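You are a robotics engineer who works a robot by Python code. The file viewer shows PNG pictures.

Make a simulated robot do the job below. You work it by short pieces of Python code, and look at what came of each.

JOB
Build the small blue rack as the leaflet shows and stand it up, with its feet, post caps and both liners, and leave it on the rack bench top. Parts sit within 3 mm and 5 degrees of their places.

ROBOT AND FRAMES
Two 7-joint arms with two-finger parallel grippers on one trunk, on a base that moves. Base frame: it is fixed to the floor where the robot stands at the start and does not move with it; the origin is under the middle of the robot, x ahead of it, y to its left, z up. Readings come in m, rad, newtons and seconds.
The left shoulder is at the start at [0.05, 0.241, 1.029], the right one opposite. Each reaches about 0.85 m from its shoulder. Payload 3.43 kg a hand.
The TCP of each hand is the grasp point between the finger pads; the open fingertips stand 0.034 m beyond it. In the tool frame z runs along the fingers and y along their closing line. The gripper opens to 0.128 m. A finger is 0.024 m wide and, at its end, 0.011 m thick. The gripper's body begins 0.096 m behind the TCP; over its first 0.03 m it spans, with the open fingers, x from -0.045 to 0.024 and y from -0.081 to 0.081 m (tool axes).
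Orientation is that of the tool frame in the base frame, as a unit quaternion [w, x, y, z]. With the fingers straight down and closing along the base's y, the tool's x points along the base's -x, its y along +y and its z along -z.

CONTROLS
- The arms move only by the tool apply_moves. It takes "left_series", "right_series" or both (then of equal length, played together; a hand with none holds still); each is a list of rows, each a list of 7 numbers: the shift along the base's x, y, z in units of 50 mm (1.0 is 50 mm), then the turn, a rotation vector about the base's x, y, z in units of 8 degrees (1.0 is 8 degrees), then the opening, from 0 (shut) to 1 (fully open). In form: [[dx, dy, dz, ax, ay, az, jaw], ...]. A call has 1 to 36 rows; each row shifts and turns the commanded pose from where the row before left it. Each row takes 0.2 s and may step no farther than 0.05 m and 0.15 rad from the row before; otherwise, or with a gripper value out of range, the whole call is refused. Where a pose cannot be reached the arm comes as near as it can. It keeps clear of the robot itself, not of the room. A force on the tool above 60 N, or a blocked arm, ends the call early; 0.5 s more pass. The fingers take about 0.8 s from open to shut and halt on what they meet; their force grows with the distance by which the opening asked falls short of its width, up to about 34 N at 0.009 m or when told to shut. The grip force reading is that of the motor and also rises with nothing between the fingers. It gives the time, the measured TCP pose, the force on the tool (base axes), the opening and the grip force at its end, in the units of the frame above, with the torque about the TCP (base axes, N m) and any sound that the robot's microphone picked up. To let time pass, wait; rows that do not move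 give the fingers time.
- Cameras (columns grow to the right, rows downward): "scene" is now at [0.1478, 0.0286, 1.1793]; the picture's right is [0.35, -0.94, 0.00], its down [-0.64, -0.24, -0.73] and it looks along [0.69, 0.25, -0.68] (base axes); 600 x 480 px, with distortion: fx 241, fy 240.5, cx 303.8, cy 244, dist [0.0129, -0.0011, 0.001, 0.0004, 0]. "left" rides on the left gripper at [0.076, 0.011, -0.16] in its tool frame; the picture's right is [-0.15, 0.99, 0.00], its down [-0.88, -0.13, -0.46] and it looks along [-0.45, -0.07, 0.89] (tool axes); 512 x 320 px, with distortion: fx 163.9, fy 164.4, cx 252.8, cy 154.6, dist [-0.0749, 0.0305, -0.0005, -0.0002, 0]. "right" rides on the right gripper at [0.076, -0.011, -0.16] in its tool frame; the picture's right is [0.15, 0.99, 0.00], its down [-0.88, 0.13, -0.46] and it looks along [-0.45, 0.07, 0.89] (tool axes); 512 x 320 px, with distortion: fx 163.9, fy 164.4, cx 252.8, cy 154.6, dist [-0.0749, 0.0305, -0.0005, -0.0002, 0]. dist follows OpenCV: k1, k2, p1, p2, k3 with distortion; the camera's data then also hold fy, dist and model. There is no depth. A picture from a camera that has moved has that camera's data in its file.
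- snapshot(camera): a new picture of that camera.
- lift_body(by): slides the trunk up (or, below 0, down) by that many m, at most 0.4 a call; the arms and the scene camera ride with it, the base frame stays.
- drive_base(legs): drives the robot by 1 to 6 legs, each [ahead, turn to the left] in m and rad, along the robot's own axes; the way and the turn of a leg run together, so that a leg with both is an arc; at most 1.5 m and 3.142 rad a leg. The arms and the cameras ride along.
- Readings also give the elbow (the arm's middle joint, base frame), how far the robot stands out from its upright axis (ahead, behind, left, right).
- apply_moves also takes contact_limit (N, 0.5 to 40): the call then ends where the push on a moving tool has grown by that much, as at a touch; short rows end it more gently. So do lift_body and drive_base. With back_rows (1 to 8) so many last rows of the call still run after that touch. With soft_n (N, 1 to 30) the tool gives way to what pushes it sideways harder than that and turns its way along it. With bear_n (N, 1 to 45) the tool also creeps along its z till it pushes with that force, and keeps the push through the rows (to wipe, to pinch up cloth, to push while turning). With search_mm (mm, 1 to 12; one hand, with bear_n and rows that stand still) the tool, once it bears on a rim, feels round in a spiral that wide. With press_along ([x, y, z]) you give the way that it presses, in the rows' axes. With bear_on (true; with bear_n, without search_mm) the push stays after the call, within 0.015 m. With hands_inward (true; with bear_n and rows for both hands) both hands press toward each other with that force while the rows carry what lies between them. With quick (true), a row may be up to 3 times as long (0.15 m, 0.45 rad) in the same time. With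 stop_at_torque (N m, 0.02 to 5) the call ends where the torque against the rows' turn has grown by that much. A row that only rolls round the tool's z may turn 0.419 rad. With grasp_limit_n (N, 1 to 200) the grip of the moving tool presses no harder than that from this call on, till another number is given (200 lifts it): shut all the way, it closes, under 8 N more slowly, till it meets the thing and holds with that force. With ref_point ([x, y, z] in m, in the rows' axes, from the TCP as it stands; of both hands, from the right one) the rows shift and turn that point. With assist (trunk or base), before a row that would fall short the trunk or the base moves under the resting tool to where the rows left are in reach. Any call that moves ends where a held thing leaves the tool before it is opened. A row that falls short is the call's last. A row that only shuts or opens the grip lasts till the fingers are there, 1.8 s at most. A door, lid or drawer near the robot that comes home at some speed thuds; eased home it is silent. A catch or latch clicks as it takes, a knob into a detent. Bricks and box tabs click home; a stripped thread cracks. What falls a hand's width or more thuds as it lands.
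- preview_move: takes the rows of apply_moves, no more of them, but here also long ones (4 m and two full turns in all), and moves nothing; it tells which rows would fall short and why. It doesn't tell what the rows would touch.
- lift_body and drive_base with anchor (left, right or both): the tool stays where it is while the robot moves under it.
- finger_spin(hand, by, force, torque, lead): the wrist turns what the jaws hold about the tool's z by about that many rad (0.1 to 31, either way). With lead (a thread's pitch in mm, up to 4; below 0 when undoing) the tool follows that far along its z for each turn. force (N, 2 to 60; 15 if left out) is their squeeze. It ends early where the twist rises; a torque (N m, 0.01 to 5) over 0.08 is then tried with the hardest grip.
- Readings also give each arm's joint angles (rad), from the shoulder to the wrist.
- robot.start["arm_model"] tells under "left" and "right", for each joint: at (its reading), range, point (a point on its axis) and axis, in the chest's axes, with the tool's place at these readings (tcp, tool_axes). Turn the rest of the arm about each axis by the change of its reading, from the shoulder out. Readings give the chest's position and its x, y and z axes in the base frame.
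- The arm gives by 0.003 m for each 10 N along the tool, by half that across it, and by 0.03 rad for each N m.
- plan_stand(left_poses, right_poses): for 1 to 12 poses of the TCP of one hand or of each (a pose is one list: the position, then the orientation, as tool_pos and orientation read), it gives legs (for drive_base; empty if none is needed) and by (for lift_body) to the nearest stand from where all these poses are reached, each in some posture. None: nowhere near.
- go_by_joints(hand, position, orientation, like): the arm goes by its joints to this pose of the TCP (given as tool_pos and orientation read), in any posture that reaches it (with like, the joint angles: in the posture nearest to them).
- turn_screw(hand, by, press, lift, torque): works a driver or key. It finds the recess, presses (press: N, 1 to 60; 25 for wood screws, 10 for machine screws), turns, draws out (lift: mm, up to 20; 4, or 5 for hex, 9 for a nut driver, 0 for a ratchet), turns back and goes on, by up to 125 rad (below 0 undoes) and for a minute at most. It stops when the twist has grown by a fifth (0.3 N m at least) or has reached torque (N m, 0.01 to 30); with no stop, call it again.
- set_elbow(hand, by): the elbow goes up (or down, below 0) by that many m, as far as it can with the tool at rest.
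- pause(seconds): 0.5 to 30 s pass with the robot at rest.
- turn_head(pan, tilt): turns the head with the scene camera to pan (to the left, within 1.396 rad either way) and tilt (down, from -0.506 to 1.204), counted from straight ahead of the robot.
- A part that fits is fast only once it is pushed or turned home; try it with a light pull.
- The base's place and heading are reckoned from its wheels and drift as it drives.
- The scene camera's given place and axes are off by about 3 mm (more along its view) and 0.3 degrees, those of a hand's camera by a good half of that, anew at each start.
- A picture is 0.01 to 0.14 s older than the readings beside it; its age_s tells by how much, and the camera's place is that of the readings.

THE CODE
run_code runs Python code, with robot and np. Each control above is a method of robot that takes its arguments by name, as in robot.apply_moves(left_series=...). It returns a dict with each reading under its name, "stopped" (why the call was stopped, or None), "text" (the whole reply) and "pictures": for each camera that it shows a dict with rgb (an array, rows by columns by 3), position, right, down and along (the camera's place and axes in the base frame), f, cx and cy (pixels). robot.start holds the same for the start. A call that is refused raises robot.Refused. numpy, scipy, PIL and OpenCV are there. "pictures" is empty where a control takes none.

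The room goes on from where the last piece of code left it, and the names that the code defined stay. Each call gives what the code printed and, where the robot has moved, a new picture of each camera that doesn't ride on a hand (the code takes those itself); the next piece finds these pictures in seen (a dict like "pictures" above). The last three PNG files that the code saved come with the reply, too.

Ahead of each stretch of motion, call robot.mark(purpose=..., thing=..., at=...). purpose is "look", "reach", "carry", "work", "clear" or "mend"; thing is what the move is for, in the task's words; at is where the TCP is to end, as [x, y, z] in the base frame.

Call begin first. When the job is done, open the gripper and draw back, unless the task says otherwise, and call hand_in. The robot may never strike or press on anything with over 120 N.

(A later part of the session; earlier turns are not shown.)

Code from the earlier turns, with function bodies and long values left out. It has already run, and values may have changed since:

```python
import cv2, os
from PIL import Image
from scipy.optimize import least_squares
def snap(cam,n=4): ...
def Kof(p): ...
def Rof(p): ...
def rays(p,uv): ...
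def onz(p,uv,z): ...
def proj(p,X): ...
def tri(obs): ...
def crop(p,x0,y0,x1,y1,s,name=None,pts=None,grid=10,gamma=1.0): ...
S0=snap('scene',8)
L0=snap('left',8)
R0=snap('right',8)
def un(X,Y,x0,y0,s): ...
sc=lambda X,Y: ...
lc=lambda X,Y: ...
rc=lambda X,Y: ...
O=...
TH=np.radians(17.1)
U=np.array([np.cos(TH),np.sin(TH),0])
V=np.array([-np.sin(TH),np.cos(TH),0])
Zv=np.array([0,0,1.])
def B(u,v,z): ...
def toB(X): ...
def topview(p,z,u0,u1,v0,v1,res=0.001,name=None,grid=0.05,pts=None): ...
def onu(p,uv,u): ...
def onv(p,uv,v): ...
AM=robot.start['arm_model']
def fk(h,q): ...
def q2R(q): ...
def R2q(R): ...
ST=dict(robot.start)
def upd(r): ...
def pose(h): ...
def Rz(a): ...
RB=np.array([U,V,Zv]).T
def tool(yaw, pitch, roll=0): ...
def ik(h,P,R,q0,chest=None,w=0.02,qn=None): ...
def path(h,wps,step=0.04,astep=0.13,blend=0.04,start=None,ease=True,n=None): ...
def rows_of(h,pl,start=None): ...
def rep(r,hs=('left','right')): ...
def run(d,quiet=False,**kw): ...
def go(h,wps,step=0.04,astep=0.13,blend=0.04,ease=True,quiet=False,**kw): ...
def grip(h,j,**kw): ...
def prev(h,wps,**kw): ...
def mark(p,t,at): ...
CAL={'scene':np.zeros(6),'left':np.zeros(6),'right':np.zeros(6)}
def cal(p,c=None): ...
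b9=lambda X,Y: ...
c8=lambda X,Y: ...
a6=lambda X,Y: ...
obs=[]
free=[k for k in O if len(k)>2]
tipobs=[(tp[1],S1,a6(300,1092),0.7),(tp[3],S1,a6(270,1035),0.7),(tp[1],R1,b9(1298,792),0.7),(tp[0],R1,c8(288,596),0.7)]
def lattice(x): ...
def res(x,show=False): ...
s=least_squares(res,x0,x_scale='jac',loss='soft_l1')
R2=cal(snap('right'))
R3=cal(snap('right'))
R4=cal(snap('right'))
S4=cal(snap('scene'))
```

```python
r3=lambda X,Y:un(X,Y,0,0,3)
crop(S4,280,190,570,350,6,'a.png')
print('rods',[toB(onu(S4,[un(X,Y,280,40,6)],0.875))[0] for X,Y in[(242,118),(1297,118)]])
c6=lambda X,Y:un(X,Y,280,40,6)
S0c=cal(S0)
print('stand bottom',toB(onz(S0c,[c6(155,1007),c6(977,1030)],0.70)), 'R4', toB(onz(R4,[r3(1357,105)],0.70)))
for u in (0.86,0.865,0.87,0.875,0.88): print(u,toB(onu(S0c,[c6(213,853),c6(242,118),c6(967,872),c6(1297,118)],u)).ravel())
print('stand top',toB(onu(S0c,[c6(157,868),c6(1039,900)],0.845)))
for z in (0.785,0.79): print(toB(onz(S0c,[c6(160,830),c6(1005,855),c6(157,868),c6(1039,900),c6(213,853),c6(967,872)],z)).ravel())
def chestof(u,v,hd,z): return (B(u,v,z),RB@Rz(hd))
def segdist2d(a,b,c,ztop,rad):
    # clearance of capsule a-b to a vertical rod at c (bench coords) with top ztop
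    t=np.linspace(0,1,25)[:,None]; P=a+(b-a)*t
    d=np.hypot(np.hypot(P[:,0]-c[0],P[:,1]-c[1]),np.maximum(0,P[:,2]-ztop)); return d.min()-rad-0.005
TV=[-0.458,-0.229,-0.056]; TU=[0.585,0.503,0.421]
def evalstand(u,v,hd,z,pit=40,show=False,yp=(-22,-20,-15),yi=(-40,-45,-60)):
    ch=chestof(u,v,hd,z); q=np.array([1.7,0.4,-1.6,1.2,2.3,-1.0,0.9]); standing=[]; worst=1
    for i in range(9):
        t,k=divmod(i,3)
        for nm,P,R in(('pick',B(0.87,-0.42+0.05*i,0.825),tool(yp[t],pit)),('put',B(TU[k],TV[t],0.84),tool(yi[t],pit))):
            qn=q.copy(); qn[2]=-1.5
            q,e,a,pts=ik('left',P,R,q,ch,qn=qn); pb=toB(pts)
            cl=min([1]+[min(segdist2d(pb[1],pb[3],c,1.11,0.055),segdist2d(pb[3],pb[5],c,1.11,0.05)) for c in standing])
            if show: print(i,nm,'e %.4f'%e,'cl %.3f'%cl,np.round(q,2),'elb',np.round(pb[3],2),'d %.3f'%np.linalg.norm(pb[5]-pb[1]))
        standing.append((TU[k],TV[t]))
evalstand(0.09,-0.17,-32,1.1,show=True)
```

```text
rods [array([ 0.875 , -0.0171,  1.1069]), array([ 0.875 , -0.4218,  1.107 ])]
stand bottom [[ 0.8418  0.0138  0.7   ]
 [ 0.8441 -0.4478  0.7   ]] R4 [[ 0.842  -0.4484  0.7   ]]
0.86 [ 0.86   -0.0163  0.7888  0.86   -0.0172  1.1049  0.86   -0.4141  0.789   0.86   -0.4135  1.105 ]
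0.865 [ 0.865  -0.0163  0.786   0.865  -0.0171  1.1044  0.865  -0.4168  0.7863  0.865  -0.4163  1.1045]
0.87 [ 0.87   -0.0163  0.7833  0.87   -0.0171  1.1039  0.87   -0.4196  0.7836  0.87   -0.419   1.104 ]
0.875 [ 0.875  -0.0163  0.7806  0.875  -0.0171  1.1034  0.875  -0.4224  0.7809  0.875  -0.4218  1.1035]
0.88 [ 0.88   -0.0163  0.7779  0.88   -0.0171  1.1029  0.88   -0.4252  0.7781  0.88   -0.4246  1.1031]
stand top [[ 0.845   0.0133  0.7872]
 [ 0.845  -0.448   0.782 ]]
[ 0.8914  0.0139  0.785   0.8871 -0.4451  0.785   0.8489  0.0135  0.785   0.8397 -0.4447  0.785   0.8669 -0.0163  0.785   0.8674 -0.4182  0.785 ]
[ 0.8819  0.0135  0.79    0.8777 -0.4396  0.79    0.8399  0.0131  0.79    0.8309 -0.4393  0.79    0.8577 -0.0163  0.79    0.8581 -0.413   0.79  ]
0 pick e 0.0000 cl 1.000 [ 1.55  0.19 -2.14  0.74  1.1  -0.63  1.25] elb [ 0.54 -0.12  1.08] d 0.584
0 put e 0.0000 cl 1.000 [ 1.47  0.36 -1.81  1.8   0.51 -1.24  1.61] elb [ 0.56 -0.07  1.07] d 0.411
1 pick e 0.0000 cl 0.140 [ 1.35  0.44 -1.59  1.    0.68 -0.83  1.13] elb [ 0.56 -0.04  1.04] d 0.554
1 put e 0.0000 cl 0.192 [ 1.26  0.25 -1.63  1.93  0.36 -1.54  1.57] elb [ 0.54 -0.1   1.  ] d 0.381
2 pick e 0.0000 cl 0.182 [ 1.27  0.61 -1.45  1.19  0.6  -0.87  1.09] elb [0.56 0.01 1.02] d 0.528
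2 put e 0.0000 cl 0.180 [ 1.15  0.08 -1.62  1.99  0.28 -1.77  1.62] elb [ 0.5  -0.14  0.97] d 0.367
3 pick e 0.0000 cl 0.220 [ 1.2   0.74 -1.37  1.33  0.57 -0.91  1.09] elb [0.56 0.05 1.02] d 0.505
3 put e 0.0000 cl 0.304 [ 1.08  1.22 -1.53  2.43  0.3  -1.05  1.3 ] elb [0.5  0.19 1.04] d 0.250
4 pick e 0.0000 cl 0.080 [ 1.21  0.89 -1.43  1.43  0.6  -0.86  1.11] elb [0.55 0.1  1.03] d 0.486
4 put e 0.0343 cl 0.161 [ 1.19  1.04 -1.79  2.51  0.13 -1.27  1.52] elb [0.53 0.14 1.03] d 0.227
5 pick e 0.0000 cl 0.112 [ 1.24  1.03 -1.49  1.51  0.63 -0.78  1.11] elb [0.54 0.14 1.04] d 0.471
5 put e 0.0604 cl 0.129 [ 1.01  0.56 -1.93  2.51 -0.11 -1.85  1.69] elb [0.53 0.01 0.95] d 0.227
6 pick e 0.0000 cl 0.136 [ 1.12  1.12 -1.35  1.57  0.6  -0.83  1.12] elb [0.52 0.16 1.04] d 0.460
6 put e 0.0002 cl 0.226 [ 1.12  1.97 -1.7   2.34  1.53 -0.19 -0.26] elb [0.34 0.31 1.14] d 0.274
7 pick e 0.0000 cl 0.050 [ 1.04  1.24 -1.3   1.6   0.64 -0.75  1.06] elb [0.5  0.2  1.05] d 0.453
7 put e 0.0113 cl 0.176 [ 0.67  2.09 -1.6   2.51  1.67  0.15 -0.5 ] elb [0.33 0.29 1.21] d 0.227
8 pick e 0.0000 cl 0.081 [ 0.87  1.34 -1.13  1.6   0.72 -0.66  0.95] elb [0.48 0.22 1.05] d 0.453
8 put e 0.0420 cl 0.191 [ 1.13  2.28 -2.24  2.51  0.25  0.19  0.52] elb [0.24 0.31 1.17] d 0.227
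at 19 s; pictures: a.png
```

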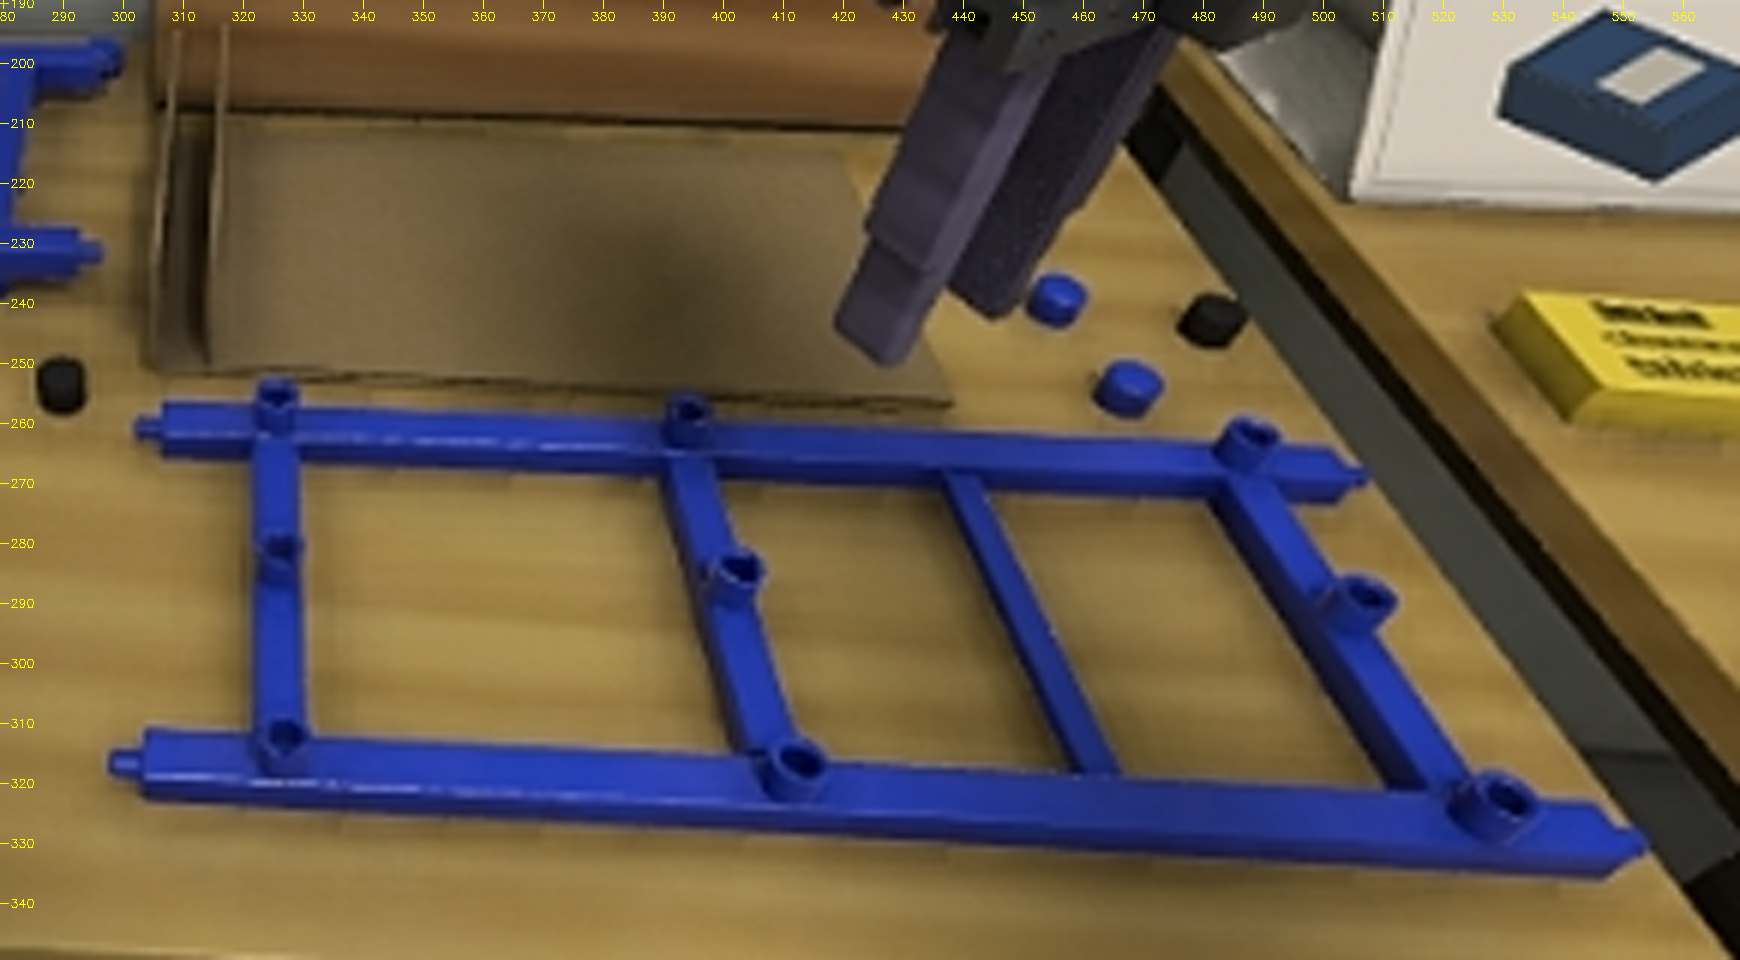

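```python
def jac(h,q):
    m=AM[h]; R=np.eye(3); t=np.zeros(3); ax=[];ps=[]
    for i in range(7):
        p=np.array(m['point'][i]); a=np.array(m['axis'][i]); a=a/np.linalg.norm(a)
        ps.append(R@p+t); ax.append(R@a)
        Ri=cv2.Rodrigues(a*(q[i]-m['at'][i]))[0]
        t=R@(p-Ri@p)+t; R=R@Ri
    P=R@np.array(m['tcp'])+t; ax=np.array(ax); ps=np.array(ps)
    return np.vstack([np.cross(ax,P-ps).T,ax.T]),P,R@np.array(m['tool_axes']).T,ps
def simq(h,q,pl,chest=None):
    cp,cR=chest if chest else (np.array(ST['chest position']),np.array(ST['chest axes']).T)
    rg=np.array(AM[h]['range']); q=np.array(q,float); out=[]
    for P,R,_ in pl:
        Pc=cR.T@(P-cp); Rc=cR.T@R
        for it in range(12):
            J,p,r,ps=jac(h,q); e=np.r_[Pc-p,cv2.Rodrigues(Rc@r.T)[0].ravel()*0.3]; J[3:]*=0.3
            if np.linalg.norm(e)<2e-4: break
            act=np.ones(7)
            for _ in range(3):
                Ja=J*act; dq=Ja.T@np.linalg.solve(Ja@Ja.T+2e-4*np.eye(6),e)
                bad=((q+dq<rg[:,0])|(q+dq>rg[:,1]))&(act>0)
                if not bad.any(): break
                act[bad]=0
            q=np.clip(q+dq*min(1,0.3/max(abs(dq).max(),1e-9)),rg[:,0],rg[:,1])
        out.append((q.copy(),np.linalg.norm(e),toB(ps@cR.T+cp)))
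    return out
st=(np.array(robot.start['right_tool_pos']),q2R(robot.start['right_orientation']))
q=robot.start['right_joint angles']
for wps in ([(B(0.43,-0.237,0.98),tool(0,90),0.6),(B(0.455,-0.239,0.82),None,0.4)],[(B(0.455,-0.2415,0.7375),tool(0,90),0.3)],[(B(0.46,-0.24,0.835),tool(0,90),0),(B(0.485,-0.235,0.85),tool(-90,90),0),(B(0.5296,-0.2265,0.83),tool(-180,90),0),(B(0.5296,-0.2265,0.755),None,0)]):
    pl=path('right',wps,start=st); o=simq('right',q,pl,(np.array([0,0,1.03]),np.eye(3))); q=o[-1][0]; st=pl[-1][:2]; print(np.round(q,2))
def evalstand(stands,pit=40,yp=(-22,-20,-15),yi=((-40,-45,-55),(-50,-60,-75),(-55,-70,-85))):
    ch=chestof(*stands[0]); q=np.array(ST['left_joint angles']); p,r,_=fk('left',q); st=(ch[1]@p+ch[0],ch[1]@r); standing=[]
    for i in range(9):
        t,k=divmod(i,3); ch=chestof(*stands[t]); p,r,_=fk('left',q); st=(ch[1]@p+ch[0],ch[1]@r)
        vr=-0.418+0.05*i; Rp=tool(yp[t],pit); Ri=tool(yi[t][k],pit)
        w1=[(B(0.66,max(vr+0.06,TV[t]+0.1) if k else vr+0.08,0.9),Rp,0),(B(0.867,vr,0.825),Rp,0)]
        if k: w1=[(B(TU[k-1]-0.03,TV[t]+0.1,0.88),None,0)]+w1
        w2=[(B(0.867,vr,0.92),None,0),(B(0.68,max(vr+0.05,TV[t]+0.07),0.92),None,0),(B(TU[k],TV[t]+0.05*(k>0),0.89),Ri,0),(B(TU[k],TV[t],0.84),Ri,0)]
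        for nm,w in(('pick',w1),('put',w2)):
            pl=path('left',w,start=st); o=simq('left',q,pl,ch); q=o[-1][0]; st=pl[-1][:2]; pb=o[-1][2]
            cl=min([1]+[min(segdist2d(x[2][1],x[2][3],c,1.11,0.055),segdist2d(x[2][3],x[2][5],c,1.11,0.05)) for c in standing for x in o])
            print(i,nm,'e %.4f'%max(x[1] for x in o),'cl %.3f'%cl,np.round(q,2),'elb',np.round(pb[3],2),'d %.3f'%np.linalg.norm(pb[5]-pb[1]))
        standing.append((TU[k],TV[t]))
evalstand([(0.08,-0.2,-30,1.15),(0.08,-0.2,-30,1.21),(0.08,-0.2,-30,1.21)])
```

```text
[ 1.9   0.36 -1.97  1.47 -1.23  1.34 -2.43]
[ 1.77  0.34 -2.05  1.46 -1.32  1.19 -2.41]
[ 1.86  0.01 -2.36  1.   -0.84  1.14  0.4 ]
0 pick e 0.0001 cl 1.000 [ 1.49  0.13 -2.32  0.65  1.17 -0.48  1.31] elb [ 0.52 -0.15  1.11] d 0.591
0 put e 0.0001 cl 1.000 [ 1.76  0.18 -2.33  1.78  0.5  -0.97  2.09] elb [ 0.53 -0.13  1.19] d 0.415
1 pick e 0.0002 cl 0.129 [ 1.62  0.25 -2.5   0.92  0.98 -0.42  1.64] elb [ 0.54 -0.11  1.15] d 0.564
1 put e 0.0001 cl 0.127 [ 1.79  0.06 -2.34  1.95  0.47 -1.1   2.22] elb [ 0.51 -0.17  1.2 ] d 0.375
2 pick e 0.0002 cl 0.140 [ 1.69  0.37 -2.56  1.1   0.77 -0.41  1.84] elb [ 0.55 -0.07  1.17] d 0.541
2 put e 0.0001 cl 0.172 [ 1.74  0.01 -2.29  2.09  0.38 -1.2   2.19] elb [ 0.5  -0.18  1.19] d 0.342
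3 pick e 0.0001 cl 0.130 [ 1.55  0.46 -2.51  1.08  0.49 -0.42  2.03] elb [ 0.55 -0.05  1.19] d 0.544
3 put e 0.0001 cl 0.221 [ 1.6   1.02 -2.5   2.16 -0.28 -0.76  1.95] elb [0.52 0.12 1.2 ] d 0.322
4 pick e 0.0002 cl 0.056 [ 1.51  0.65 -2.35  1.18  0.38 -0.44  1.92] elb [0.55 0.01 1.18] d 0.529
4 put e 0.0002 cl 0.049 [ 1.46  1.1  -2.46  2.31 -0.42 -0.78  1.8 ] elb [0.51 0.14 1.18] d 0.282
5 pick e 0.0002 cl 0.094 [ 1.5   0.8  -2.31  1.25  0.28 -0.41  1.9 ] elb [0.54 0.05 1.18] d 0.518
5 put e 0.0138 cl 0.093 [ 1.36  1.15 -2.47  2.4  -0.56 -0.68  1.63] elb [0.5  0.16 1.17] d 0.257
6 pick e 0.0000 cl 0.131 [ 1.49  0.9  -2.27  1.31  0.27 -0.46  1.9 ] elb [0.54 0.09 1.18] d 0.509
6 put e 0.0002 cl 0.136 [ 1.75  1.83 -2.56  2.09  0.55 -0.05  0.52] elb [0.34 0.28 1.18] d 0.340
7 pick e 0.0002 cl 0.027 [ 1.58  0.96 -2.45  1.32  0.09 -0.38  2.12] elb [0.53 0.1  1.2 ] d 0.506
7 put e 0.0001 cl 0.022 [ 0.87  1.79 -1.93  2.16  0.81  0.21  0.1 ] elb [0.36 0.27 1.24] d 0.322
8 pick e 0.0002 cl 0.057 [ 1.56  1.08 -2.42  1.31 -0.02 -0.3   2.13] elb [0.51 0.14 1.19] d 0.508
8 put e 0.0001 cl 0.056 [ 0.58  1.81 -1.8   2.23  0.5   0.32  0.15] elb [0.37 0.27 1.25] d 0.306
at 19 s; pictures: none, as the robot has not moved
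```

```python
topview(cal(R0),0.0,-0.8,0.9,-2.0,0.8,0.002,'a.png',grid=0.2)
topview(cal(L0),0.0,-0.8,0.9,-2.0,0.8,0.002,'b.png',grid=0.2)
# small parts, first-stand coordinates
for nm,a,b in (('foot',(1053,1063),(1302,203)),('foot',(1026,1119),(1196,239)),('cap',(1060,1187),(1122,302)),('foot',(1217,1209),(1160,377)),('cap',(1134,1277),(1057,378))):
    X,e=tri([(S0c,c6(*a)),(R4,r3(*b))]); print(nm,toB(X),e)
```

```text
foot [ 0.7952 -0.4647  0.7142] [array([ 0.2, -0.1]), array([-0.3, -0.3])]
foot [ 0.746  -0.4327  0.7143] [array([ 0.4, -0.1]), array([-0.3, -0.4])]
cap [ 0.6945 -0.4293  0.7137] [array([ 0.5, -0.1]), array([-0.4, -0.5])]
foot [ 0.6827 -0.496   0.7138] [array([ 0.5, -0.1]), array([-0.4, -0.4])]
cap [ 0.6349 -0.4382  0.7127] [array([ 0.5, -0.1]), array([-0.3, -0.4])]
at 19 s; pictures: a.png, b.png
```

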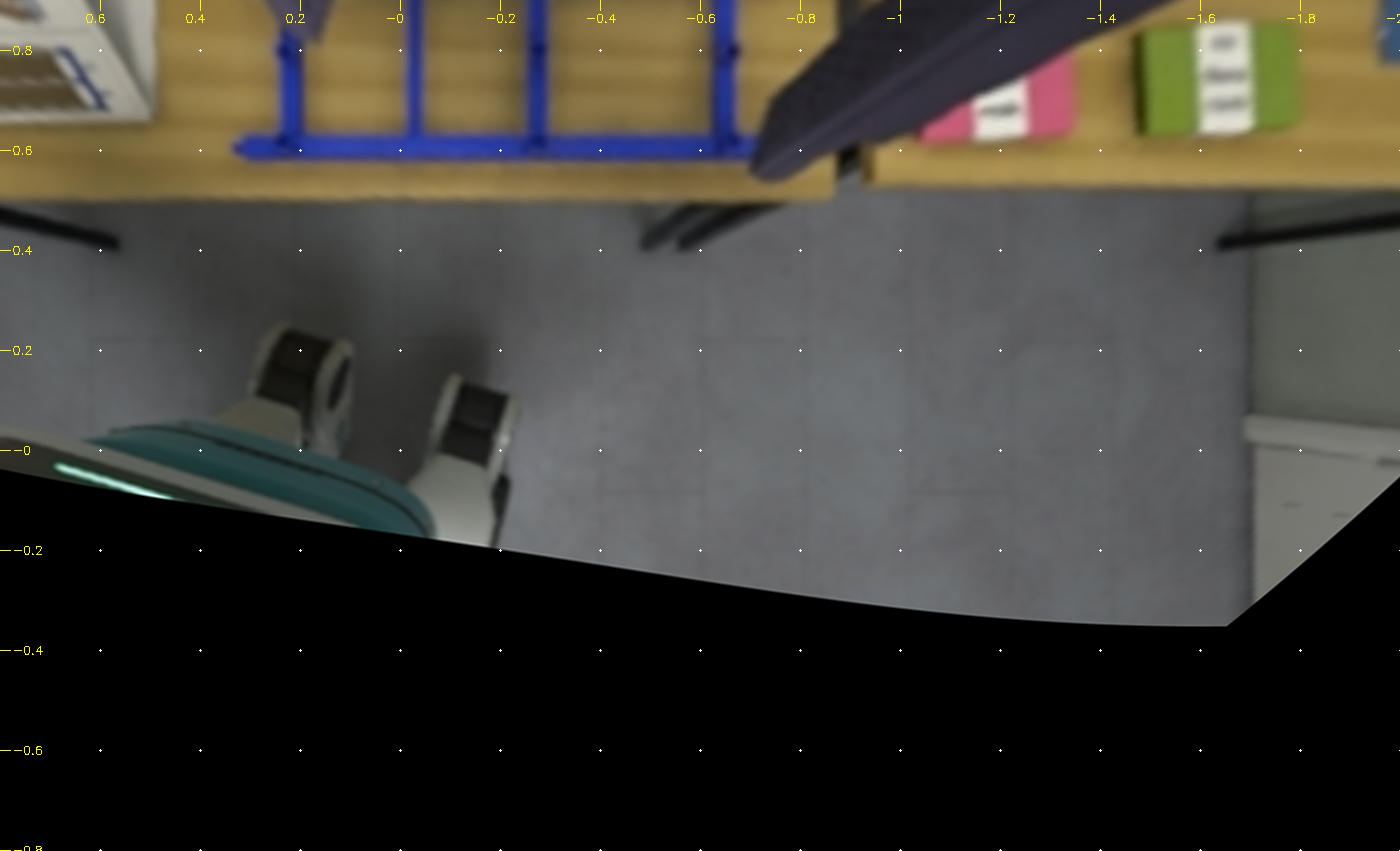

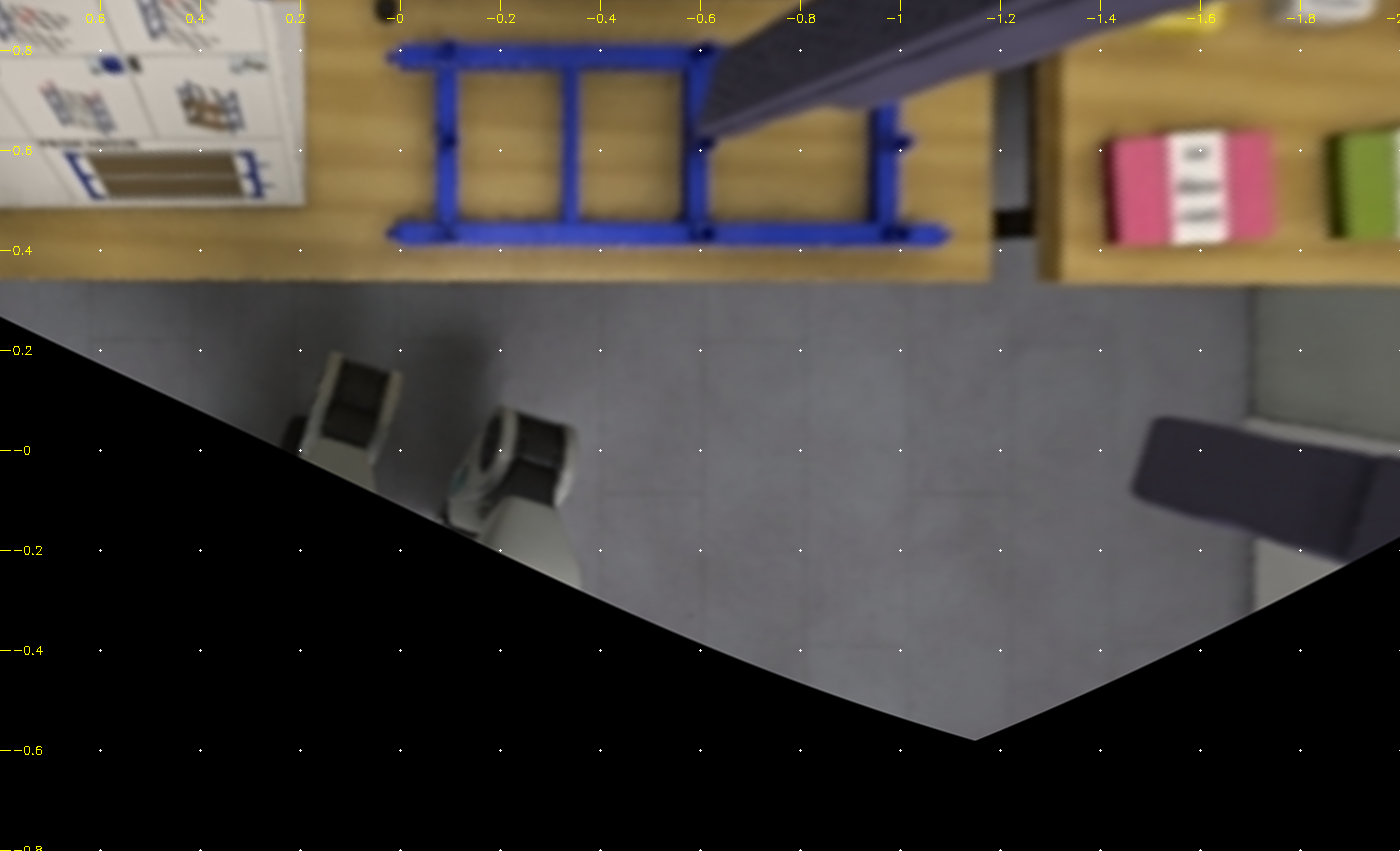

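```python
mark('clear','first side frame',[0.33,-0.37,0.93])
go('right',[([0.33,-0.37,0.93],tool(-45,90),0.3)],step=0.045,astep=0.145)
mark('reach','rod',B(0.867,-0.418,0.825))
def baseB():
    x,y,h=ST['robot x, y, heading']; b=toB([x,y,0]); return b[0],b[1],np.degrees(h-TH)
def drive_to(u,v,hd,back=False,**kw):
    u0,v0,h0=baseB(); d=np.hypot(u-u0,v-v0); br=np.degrees(np.arctan2(v-v0,u-u0))
    if back: br+=180; d=-d
    wr=lambda a:float(np.radians((a+180)%360-180))
    legs=[[0,wr(br-h0)],[float(d),0],[0,wr(hd-br)]]; legs=[l for l in legs if abs(l[0])>0.002 or abs(l[1])>0.01]
    r=upd(robot.drive_base(legs=legs,**kw)); print(legs,baseB(),ST['stands out']); rep(r); return r
drive_to(0.08,-0.2,-30)
r=upd(robot.lift_body(by=0.11)); rep(r)
```

```text
right B [ 0.2065 -0.4507  0.9325] F [0.1 0.5 0.9] T [ 0.01 -0.    0.01] w 0.0385 g 0.1 elb [-0.061 -0.552  1.072] q [ 2.33  1.42 -1.9   2.11 -1.25  1.87 -1.92]
t 22.6 chest z 1.0302 ["right joints allow a turn about the tool's z of: [4.887, -1.047]"]
[[0, -0.8958575035244347], [0.21526447039400348, 0], [0, 0.6727100300171661]] (np.float64(0.0899922294562988), np.float64(-0.19550398624448775), np.float64(-28.61645168212955)) [0.462, 0.28, 0.413, 0.608]
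left B [ 0.5209 -0.2674  1.1637] F [-0.   0.3  0.3] T [-0.02  0.02 -0.02] w 0.1279 g 0.0 elb [ 0.456 -0.006  1.258] q [ 2.48  0.4  -1.79  1.2   2.32 -2.01  0.87]
right B [ 0.1956 -0.6806  0.9308] F [0.8 0.6 0.5] T [-0.02 -0.01 -0.04] w 0.0385 g 0.1 elb [-0.086 -0.723  1.069] q [ 2.33  1.41 -1.89  2.11 -1.25  1.87 -1.93]
t 28.6 chest z 1.0293 
left B [ 0.5214 -0.2682  1.2719] F [ 0.6 -0.6 -0.6] T [-0.03  0.04  0.02] w 0.1279 g 0.0 elb [ 0.459 -0.006  1.369] q [ 2.48  0.4  -1.79  1.2   2.32 -2.01  0.88]
right B [ 0.1964 -0.6809  1.0408] F [ 0.4  0.3 -0.2] T [ 0.01 -0.    0.01] w 0.0385 g 0.0 elb [-0.087 -0.724  1.181] q [ 2.32  1.41 -1.89  2.11 -1.25  1.87 -1.93]
t 30.5 chest z 1.1393
at 30 s; pictures: scene
```

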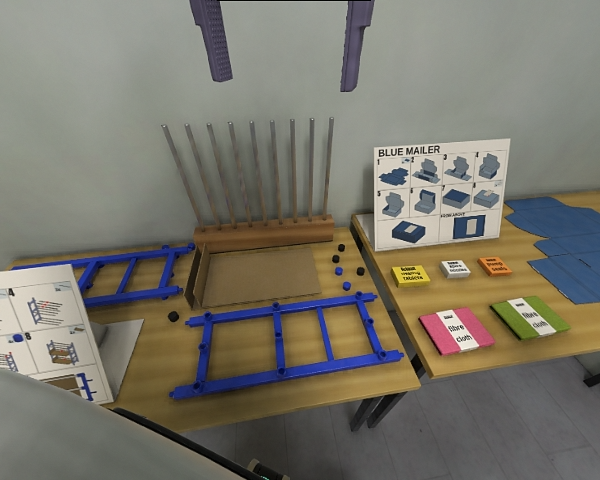

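```python
S5=cal(snap('scene',6));L5=cal(snap('left',6))
LAT={}
for t,v in zip('TMB',(-0.056,-0.229,-0.458)):
    for k,u in zip('nmf',(0.421,0.503,0.585)): LAT[t+k]=np.array([u,v,0.7335])
SM={'f1':[0.7952,-0.4647,0.714],'f2':[0.746,-0.4327,0.714],'c1':[0.6945,-0.4293,0.714],'f3':[0.6827,-0.496,0.714],'c2':[0.6349,-0.4382,0.714],'f0':[0.6057,0.0441,0.714]}
pts=[B(*x) for x in LAT.values()]+[B(*x) for x in SM.values()]+[B(0.867,-0.0168-0.05015*i,z) for i in range(9) for z in(1.104,0.785)]
crop(S5,150,210,430,410,6,'a.png',pts=proj(S5,pts))
crop(S5,150,105,350,255,7,'b.png',pts=proj(S5,pts))
crop(L5,130,30,450,200,5,'c.png',pts=proj(L5,pts))
```

```text
at 30 s; pictures: a.png, b.png, c.png
```

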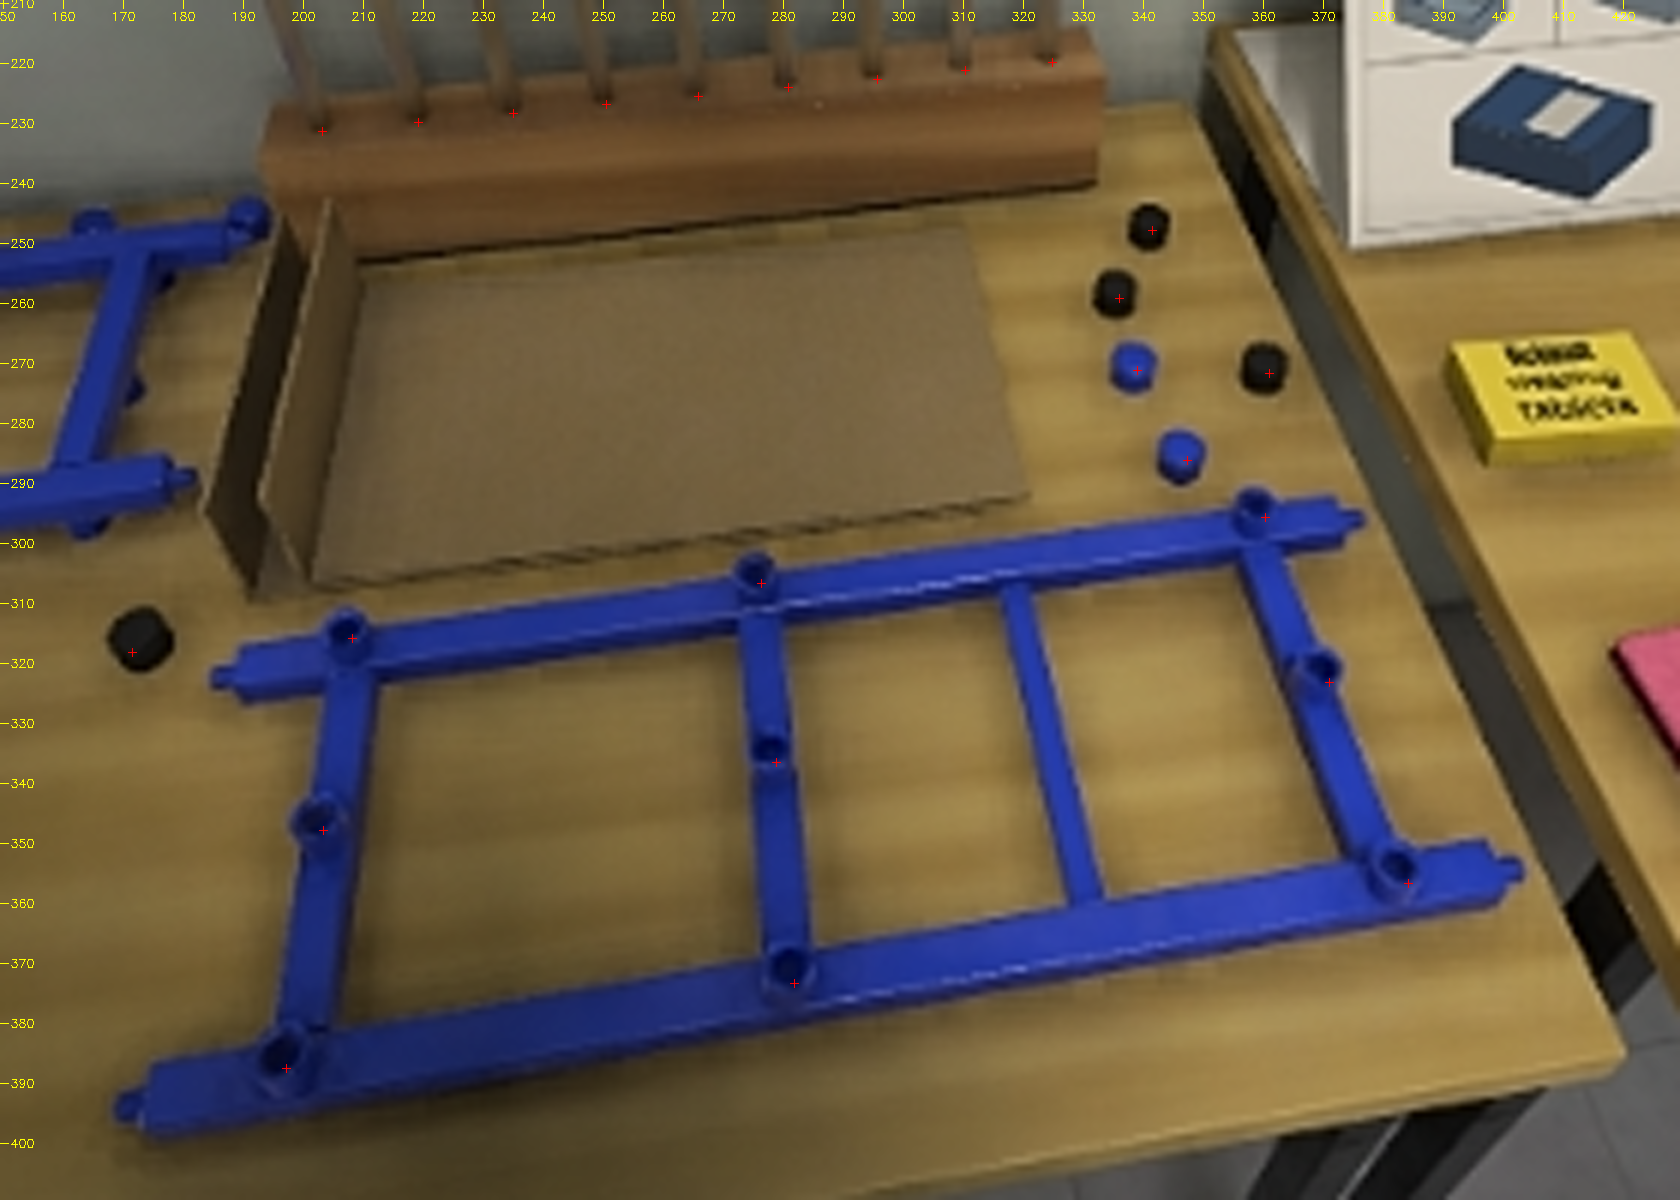

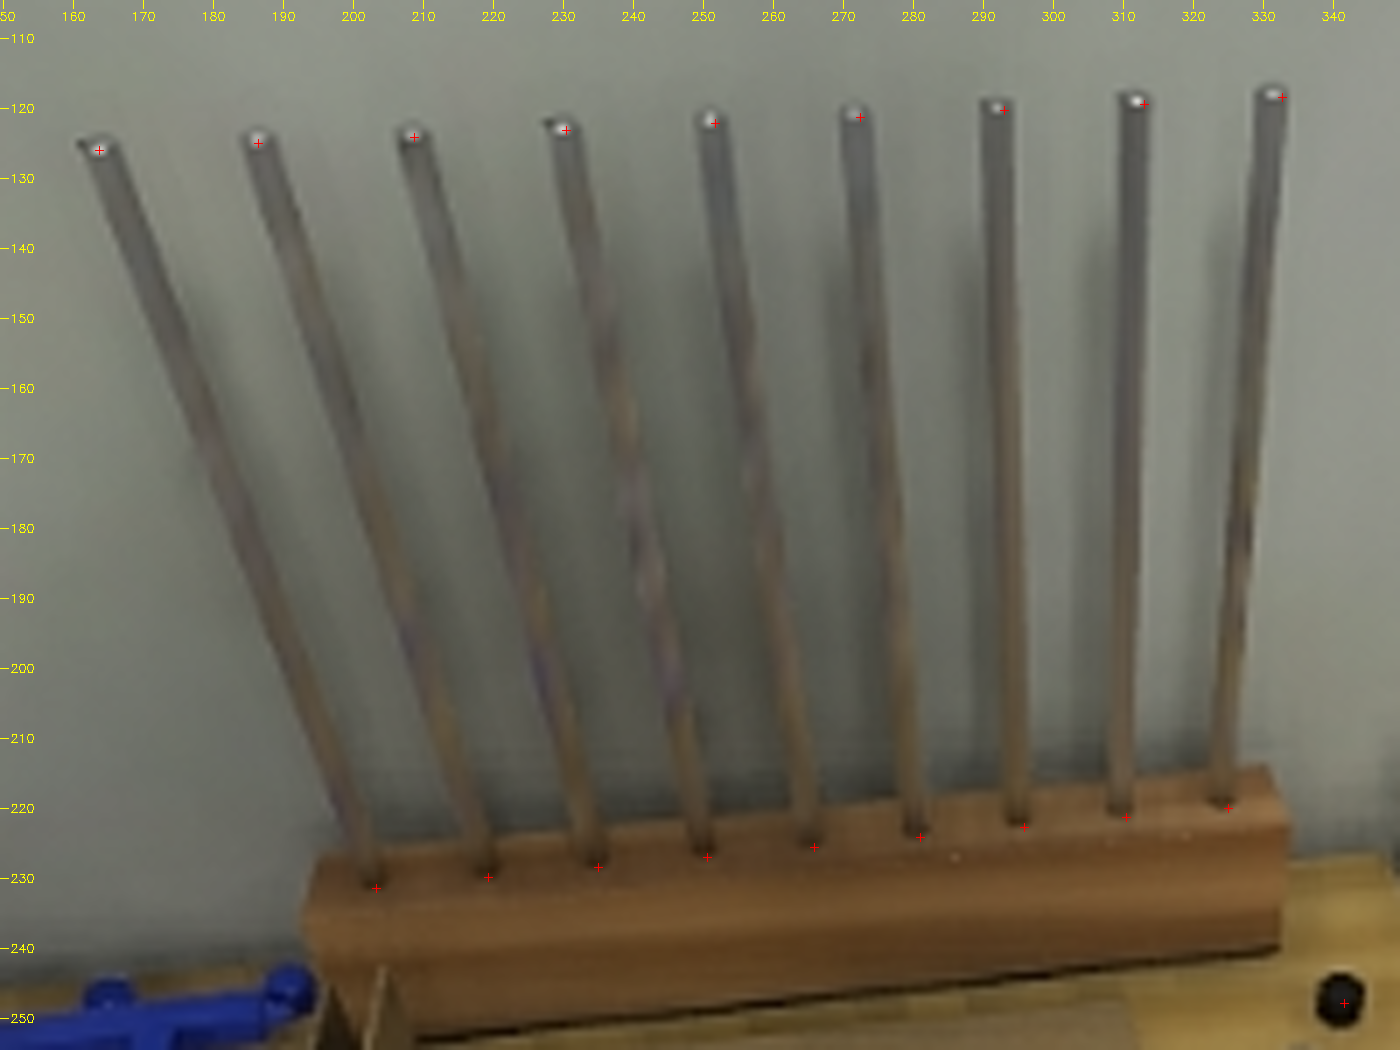

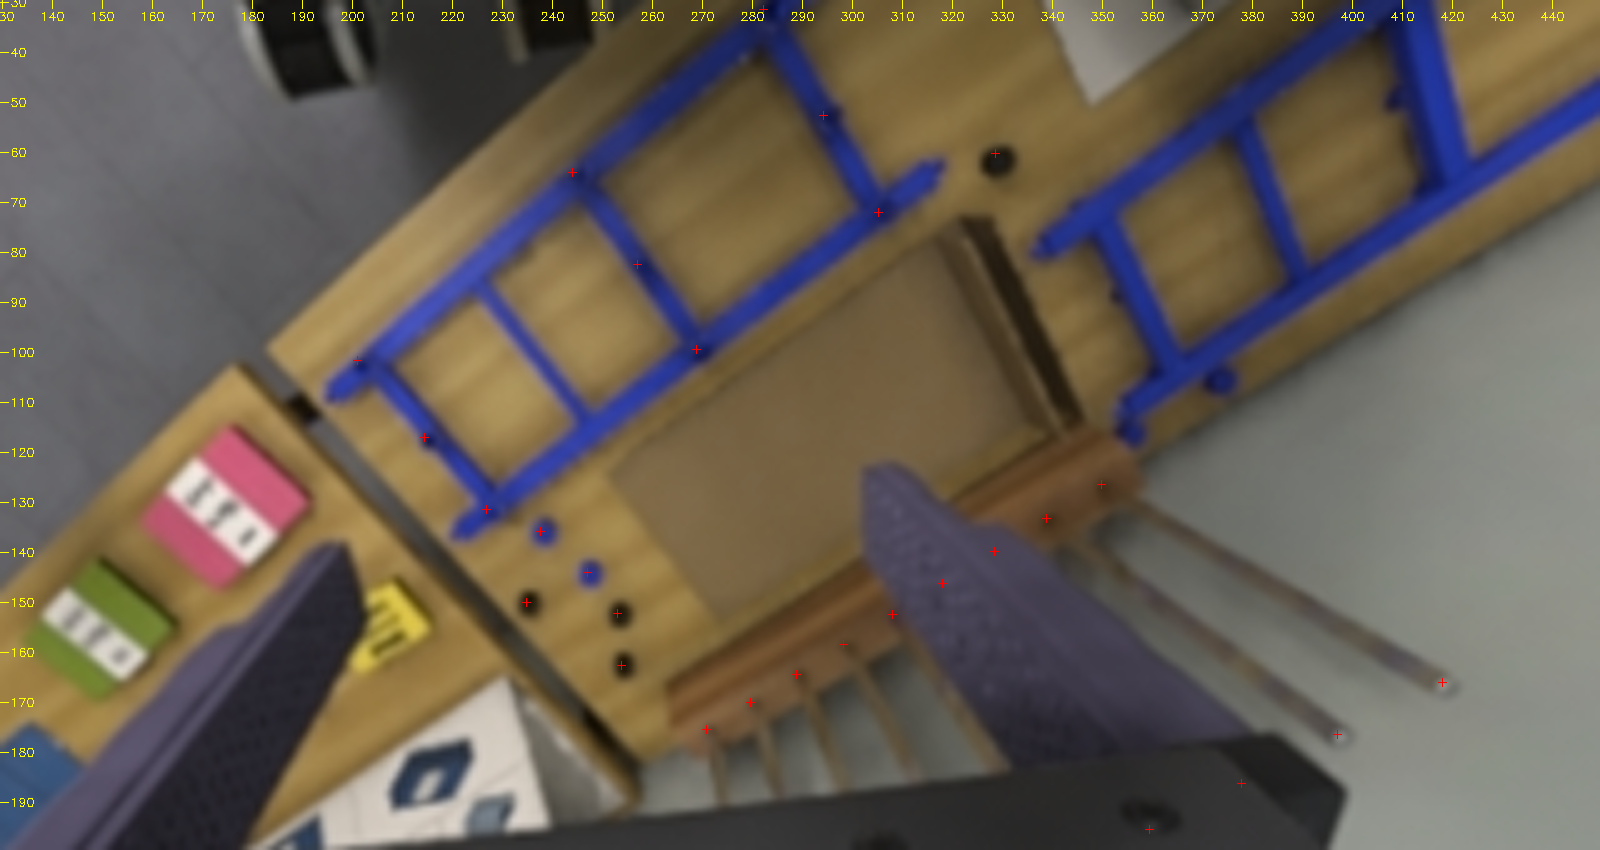

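```python
TH0=np.radians(17.1); RB0=Rz(17.1); ORG=np.zeros(3)
def setframe(d):
    # d: (du,dv,dyaw deg) physical bench coords -> reported frame, about (0.5,-0.2)
    global U,V,RB,ORG,TH
    c=np.array([0.5,-0.2,0]); TH=TH0+np.radians(d[2]); RB=Rz(np.degrees(TH)); U,V=RB[:,0].copy(),RB[:,1].copy()
    ORG=RB0@(c+np.array([d[0],d[1],0]))-RB@c
def B(u,v,z): return ORG+u*U+v*V+z*Zv
def toB(X): return (np.array(X)-ORG)@RB
def vB(X): return np.array(X)@RB
def mapd(d,X):
    c=np.array([0.5,-0.2,0]); return RB0@(Rz(d[2])@(np.array(X)-c)+c+np.array([d[0],d[1],0]))
def rep(r,hs=('left','right')):
    if r.get('stopped'): print('STOPPED',r['stopped'][:150])
    for h in hs:
        print(h,'B',toB(ST[h+'_tool_pos']),'F',np.round(vB(ST[h+'_ft_force']),1),'T',np.round(vB(ST[h+'_ft_torque']),2),'w',ST[h+'_gripper_width'],'g',ST[h+'_finger_force'],'elb',np.round(toB(ST[h+'_elbow']),2),'q',np.round(ST[h+'_joint angles'],2))
    known=('time_s','left_','right_','trunk travel','robot x','stands out','chest ','head pan','left joints allow','right joints allow','stopped in')
    ex=[l for l in r['text'].split('\n') if l.strip() and not l.startswith(known)]
    print('t',ST['time_s'],'chest z',ST['chest position'][2],ex if ex else '')
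def topview(p,z,u0,u1,v0,v1,res=0.001,name=None,grid=0.05,pts=None,gamma=1):
    us=np.arange(u1,u0,-res); vs=np.arange(v1,v0,-res)
    uu,vv=np.meshgrid(us,vs,indexing='ij')
    X=ORG+uu[...,None]*U+vv[...,None]*V+z*Zv
    m=proj(p,X.reshape(-1,3)).reshape(uu.shape+(2,)).astype(np.float32)
    c=cv2.remap(p['rgb'],m[...,0],m[...,1],cv2.INTER_CUBIC).copy()
    if gamma!=1: c=(255*(c/255.)**gamma).astype(np.uint8)
    if grid:
        for u in np.arange(np.ceil(u0/grid)*grid,u1,grid):
            y=int(round((u1-u)/res)); cv2.line(c,(0,y),(10,y),(255,255,0),1); cv2.putText(c,'%.3g'%round(u,3),(12,y+4),0,.4,(255,255,0),1)
            for v in np.arange(np.ceil(v0/grid)*grid,v1,grid):
                x=int(round((v1-v)/res)); cv2.circle(c,(x,y),1,(255,255,255),-1)
        for v in np.arange(np.ceil(v0/grid)*grid,v1,grid):
            x=int(round((v1-v)/res)); cv2.line(c,(x,0),(x,10),(255,255,0),1); cv2.putText(c,'%.3g'%round(v,3),(x-15,22),0,.4,(255,255,0),1)
    if pts is not None:
        for q in pts: cv2.drawMarker(c,(int(round((v1-q[1])/res)),int(round((u1-q[0])/res))),(255,0,0),cv2.MARKER_CROSS,9,1)
    if name: Image.fromarray(c).save(name)
    return c
def onu(p,uv,u):
    d=rays(p,uv); o=np.array(p['position']); return o+d*((u-toB(o)[0])/(d@U))[:,None]
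def onv(p,uv,v):
    d=rays(p,uv); o=np.array(p['position']); return o+d*((v-toB(o)[1])/(d@V))[:,None]
OB=[(('A1',k) if len(k)==2 else k,p,0,uv,sg) for k,p,uv,sg in obs if k!='foot']
def add(p,stand,x0,y0,sc_,d,sg=0.35):
    for k,xy in d.items(): OB.append((k,p,stand,un(*xy,x0,y0,sc_),sg))
for k,(X,Y) in dict(Tm=(339,867),Tn=(338,1072),Mf=(771,663),Mm=(772,867),Mn=(772,1072),Bf=(1344,664),Bm=(1345,867)).items():
    OB.append((('A2',k),R4,0,proj(R4,B(0.85-Y*.0004,0.08-X*.0004,0.7335))[0],0.3))
A2=lambda d:{('A2',k):v for k,v in d.items()}
add(S4,0,280,190,6,A2(dict(Tf=(277,393),Tm=(279,546),Tn=(284,735),Mf=(689,408),Mm=(739,566),Mn=(799,757),Bf=(1256,433),Bm=(1368,594),Bn=(1507,795))))
add(S5,1,150,210,6,A2(dict(Tf=(346,627),Tm=(316,813),Tn=(281,1054),Mf=(755,567),Mm=(770,746),Mn=(789,964),Bf=(1255,501),Bm=(1321,666),Bn=(1396,864))))
add(S5,1,150,210,6,dict(f1=(1149,227),f2=(1115,294),c1=(1134,367),f3=(1264,368),c2=(1181,457),f0=(141,638),corner=(1625,1050)))
add(L5,1,130,30,5,dict(f1=(624,665),f2=(620,615),c1=(589,574),f3=(527,604),c2=(544,532),f0=(999,161),corner=(265,347)))
add(S0,0,280,40,6,dict(f1=(1053,1070),f2=(1026,1126),c1=(1060,1194),f3=(1217,1216),c2=(1134,1283),f0=(62,1280)))
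add(R4,0,0,0,3,dict(f1=(1293,206),f2=(1190,241),c1=(1117,302),f3=(1155,376),c2=(1053,378)))
add(L0,0,110,0,5,dict(f0=(829,665),c1=(399,943)))
add(S5,1,150,105,7,{('rod',i):x for i,x in enumerate([(100,148),(258,139),(413,134),(563,127),(710,119),(854,114),(996,106),(1135,100),(1272,94)])},0.5)
add(S0,0,280,40,6,{('rod',i):x for i,x in enumerate([(242,117),(370,118),(499,118),(628,117),(759,117),(893,119),(1027,118),(1162,117),(1298,117)])},0.5)
add(L5,1,130,30,5,{('rod',0):(1445,686),('rod',1):(1340,737)},0.6)
PAR={'c_scene':CAL['scene'],'c_left':CAL['left'],'c_right':CAL['right'],'d1':np.zeros(3),'geo':np.array([0.7335,0.229,0.174,0.0816]),'A1':np.array([0.481,-0.2415,0.]),'A2':np.array([0.503,-0.229,0.]),'rod':np.array([0.867,-0.0168,0,-0.05,1.104])}
for k in free:
    if k!='foot': PAR[k]=toB(tri(O[k])[0])
for k,v in SM.items(): PAR[k]=np.array(v)-[0,0,0.007]
def point(P,k):
    if isinstance(k,str): return P[k]
    if k[0]=='rod': r=P['rod']; return np.array([r[0]+k[1]*r[2],r[1]+k[1]*r[3],r[4]])
    z,d1,d2,du=P['geo']; a=P[k[0]]; dv={'L':d1,'M':0,'R':-d2,'T':d2,'B':-d1}[k[1][0]]
    return np.array([a[0],a[1],z])+Rz(a[2])@np.array([du*('nmf'.index(k[1][1])-1),dv,0])
def solveBA(show=False):
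    keys=list(PAR); sz=np.cumsum([0]+[len(PAR[k]) for k in keys])
    unp=lambda x:{k:x[sz[i]:sz[i+1]] for i,k in enumerate(keys)}
    pics={}
    for o in OB: pics.setdefault(id(o[1]),[]).append(o)
    def f(x):
        P=unp(x); r=[]
        for os_ in pics.values():
            p=os_[0][1]; d=P.get('d%d'%os_[0][2],np.zeros(3)); c=np.array([0.5,-0.2,0])
            X=((np.array([point(P,o[0]) for o in os_])-c)@Rz(d[2]).T+c+[d[0],d[1],0])@RB0.T
            r.append(((proj(cal(p,P['c_'+p['cam']]),X)-np.array([o[3] for o in os_]))/np.array([o[4] for o in os_])[:,None]).ravel())
        for Xp,p,uv,sg in tipobs: r.append((proj(cal(p,P['c_'+p['cam']]),Xp)[0]-uv)/sg)
        r.append(P['c_scene']/[.002,.002,.004,.004,.004,.004])
        for h in('c_left','c_right'): r.append(P[h]/[.0012,.0012,.002,.002,.002,.002])
        r.append([(P['corner'][2]-0.700)/0.0005,(P['cornerL'][2]-0.700)/0.0005])
        r.append([(P[k][2]-0.7072)/0.0007 for k in SM])
        return np.concatenate(r)
    s=least_squares(f,np.concatenate([PAR[k] for k in keys]),x_scale='jac',loss='soft_l1',max_nfev=15)
    PAR.update(unp(s.x)); sd=unp(np.sqrt(np.diag(np.linalg.pinv(s.jac.T@s.jac))))
    for h in CAL: CAL[h]=PAR['c_'+h].copy()
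    print('rms',np.sqrt(np.mean(s.fun**2)))
    if show:
        for k in keys: print(k,PAR[k],sd[k])
solveBA(True)
setframe(PAR['d1'])
```

```text
rms 0.730442426366992
c_scene [ 0.0034  0.0029  0.0017 -0.003  -0.0002 -0.0001] [0.001  0.0014 0.0012 0.0021 0.0015 0.0013]
c_left [ 0.0011  0.0003 -0.0003 -0.0021  0.0028 -0.0011] [0.0014 0.001  0.0014 0.0016 0.0019 0.0018]
c_right [-0.0001 -0.0013 -0.0004 -0.0007 -0.0003  0.0009] [0.0004 0.0005 0.0008 0.0013 0.001  0.0016]
d1 [ 0.0058 -0.      0.1647] [0.0007 0.0007 0.0927]
geo [0.7325 0.23   0.1745 0.0819] [0.0008 0.0006 0.0004 0.0002]
A1 [ 0.4807 -0.2423 -0.0108] [0.0003 0.0003 0.1052]
A2 [ 0.5029 -0.2277  0.0725] [0.0003 0.0003 0.1113]
rod [ 0.8651 -0.0183 -0.0001 -0.0499  1.1032] [0.0022 0.0009 0.0003 0.0002 0.0012]
corner [ 0.3567 -0.525   0.6999] [0.0007 0.001  0.0005]
leafBR [0.4274 0.1186 0.7052] [0.0011 0.0015 0.0017]
leafBL [0.4247 0.5432 0.7009] [0.0022 0.005  0.0046]
leafTR [0.5795 0.1227 0.9625] [0.0044 0.0023 0.0029]
leafbase [0.6187 0.1216 0.7029] [0.0019 0.0018 0.0021]
cornerL [0.3564 0.6081 0.7   ] [0.0018 0.0024 0.0005]
f1 [ 0.7959 -0.4674  0.7072] [0.001  0.0011 0.0007]
f2 [ 0.7466 -0.4353  0.7073] [0.0009 0.001  0.0007]
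c1 [ 0.6943 -0.4315  0.7072] [0.0008 0.0009 0.0007]
f3 [ 0.6828 -0.4987  0.7072] [0.0009 0.001  0.0006]
c2 [ 0.6339 -0.4397  0.7074] [0.0008 0.0009 0.0007]
f0 [0.6096 0.0439 0.7074] [0.0012 0.0009 0.0007]
at 30 s; pictures: none, as the robot has not moved
```

```python
def rodpos(i): r=PAR['rod']; return np.array([r[0]+i*r[2],r[1]+i*r[3]])
def sock(k): return point(PAR,('A2',k))
PIT=40; ZG=0.825
def ahead(yaw): return np.array([np.cos(np.radians(yaw)),np.sin(np.radians(yaw)),0])
def simcheck(h,wps,standing=(),**kw):
    pl=path(h,wps,**kw); o=simq(h,ST[h+'_joint angles'],pl)
    cl=min([1]+[min(segdist2d(x[2][1],x[2][3],c,1.11,0.055),segdist2d(x[2][3],x[2][5],c,1.11,0.05)) for c in standing for x in o])
    print('sim rows',len(pl),'err %.4f'%max(x[1] for x in o),'arm clear %.3f'%cl,np.round(o[-1][0],2),'maxdq %.2f'%max([0]+[abs(a[0]-b[0]).max() for a,b in zip(o[:-1],o[1:])]))
    return pl,o
g=np.r_[rodpos(8),ZG]; Rp=tool(-22,PIT)
pre=g-0.065*ahead(-22)+[0,0,0.01]
w=[(B(0.66,-0.33,1.0),tool(-25,55),0.5),(B(*pre),Rp,0.235)]
simcheck('left',w); prev('left',w+[(B(*g),None,None),(B(*(g+[0,0,0.1])),None,None)])
mark('reach','rod',B(*g))
go('left',w,step=0.045)
L6=cal(snap('left'));S6=cal(snap('scene'))
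pts=[B(*rodpos(i),z) for i in range(9) for z in(0.785,0.825,0.865)]
crop(L6,120,40,400,220,6,'a.png',pts=proj(L6,pts))
```

```text
sim rows 16 err 0.0000 arm clear 1.000 [ 1.63  0.31 -2.25  1.19  0.77 -0.71  1.69] maxdq 0.15
20 every row is in reach
left B [ 0.8036 -0.3921  0.836 ] F [ 0.6 -0.3  0.9] T [0.01 0.02 0.02] w 0.0299 g 0.1 elb [ 0.54 -0.08  1.14] q [ 1.59  0.34 -2.16  1.19  0.74 -0.75  1.64]
t 34.2 chest z 1.1392
at 34 s; pictures: scene, a.png
```

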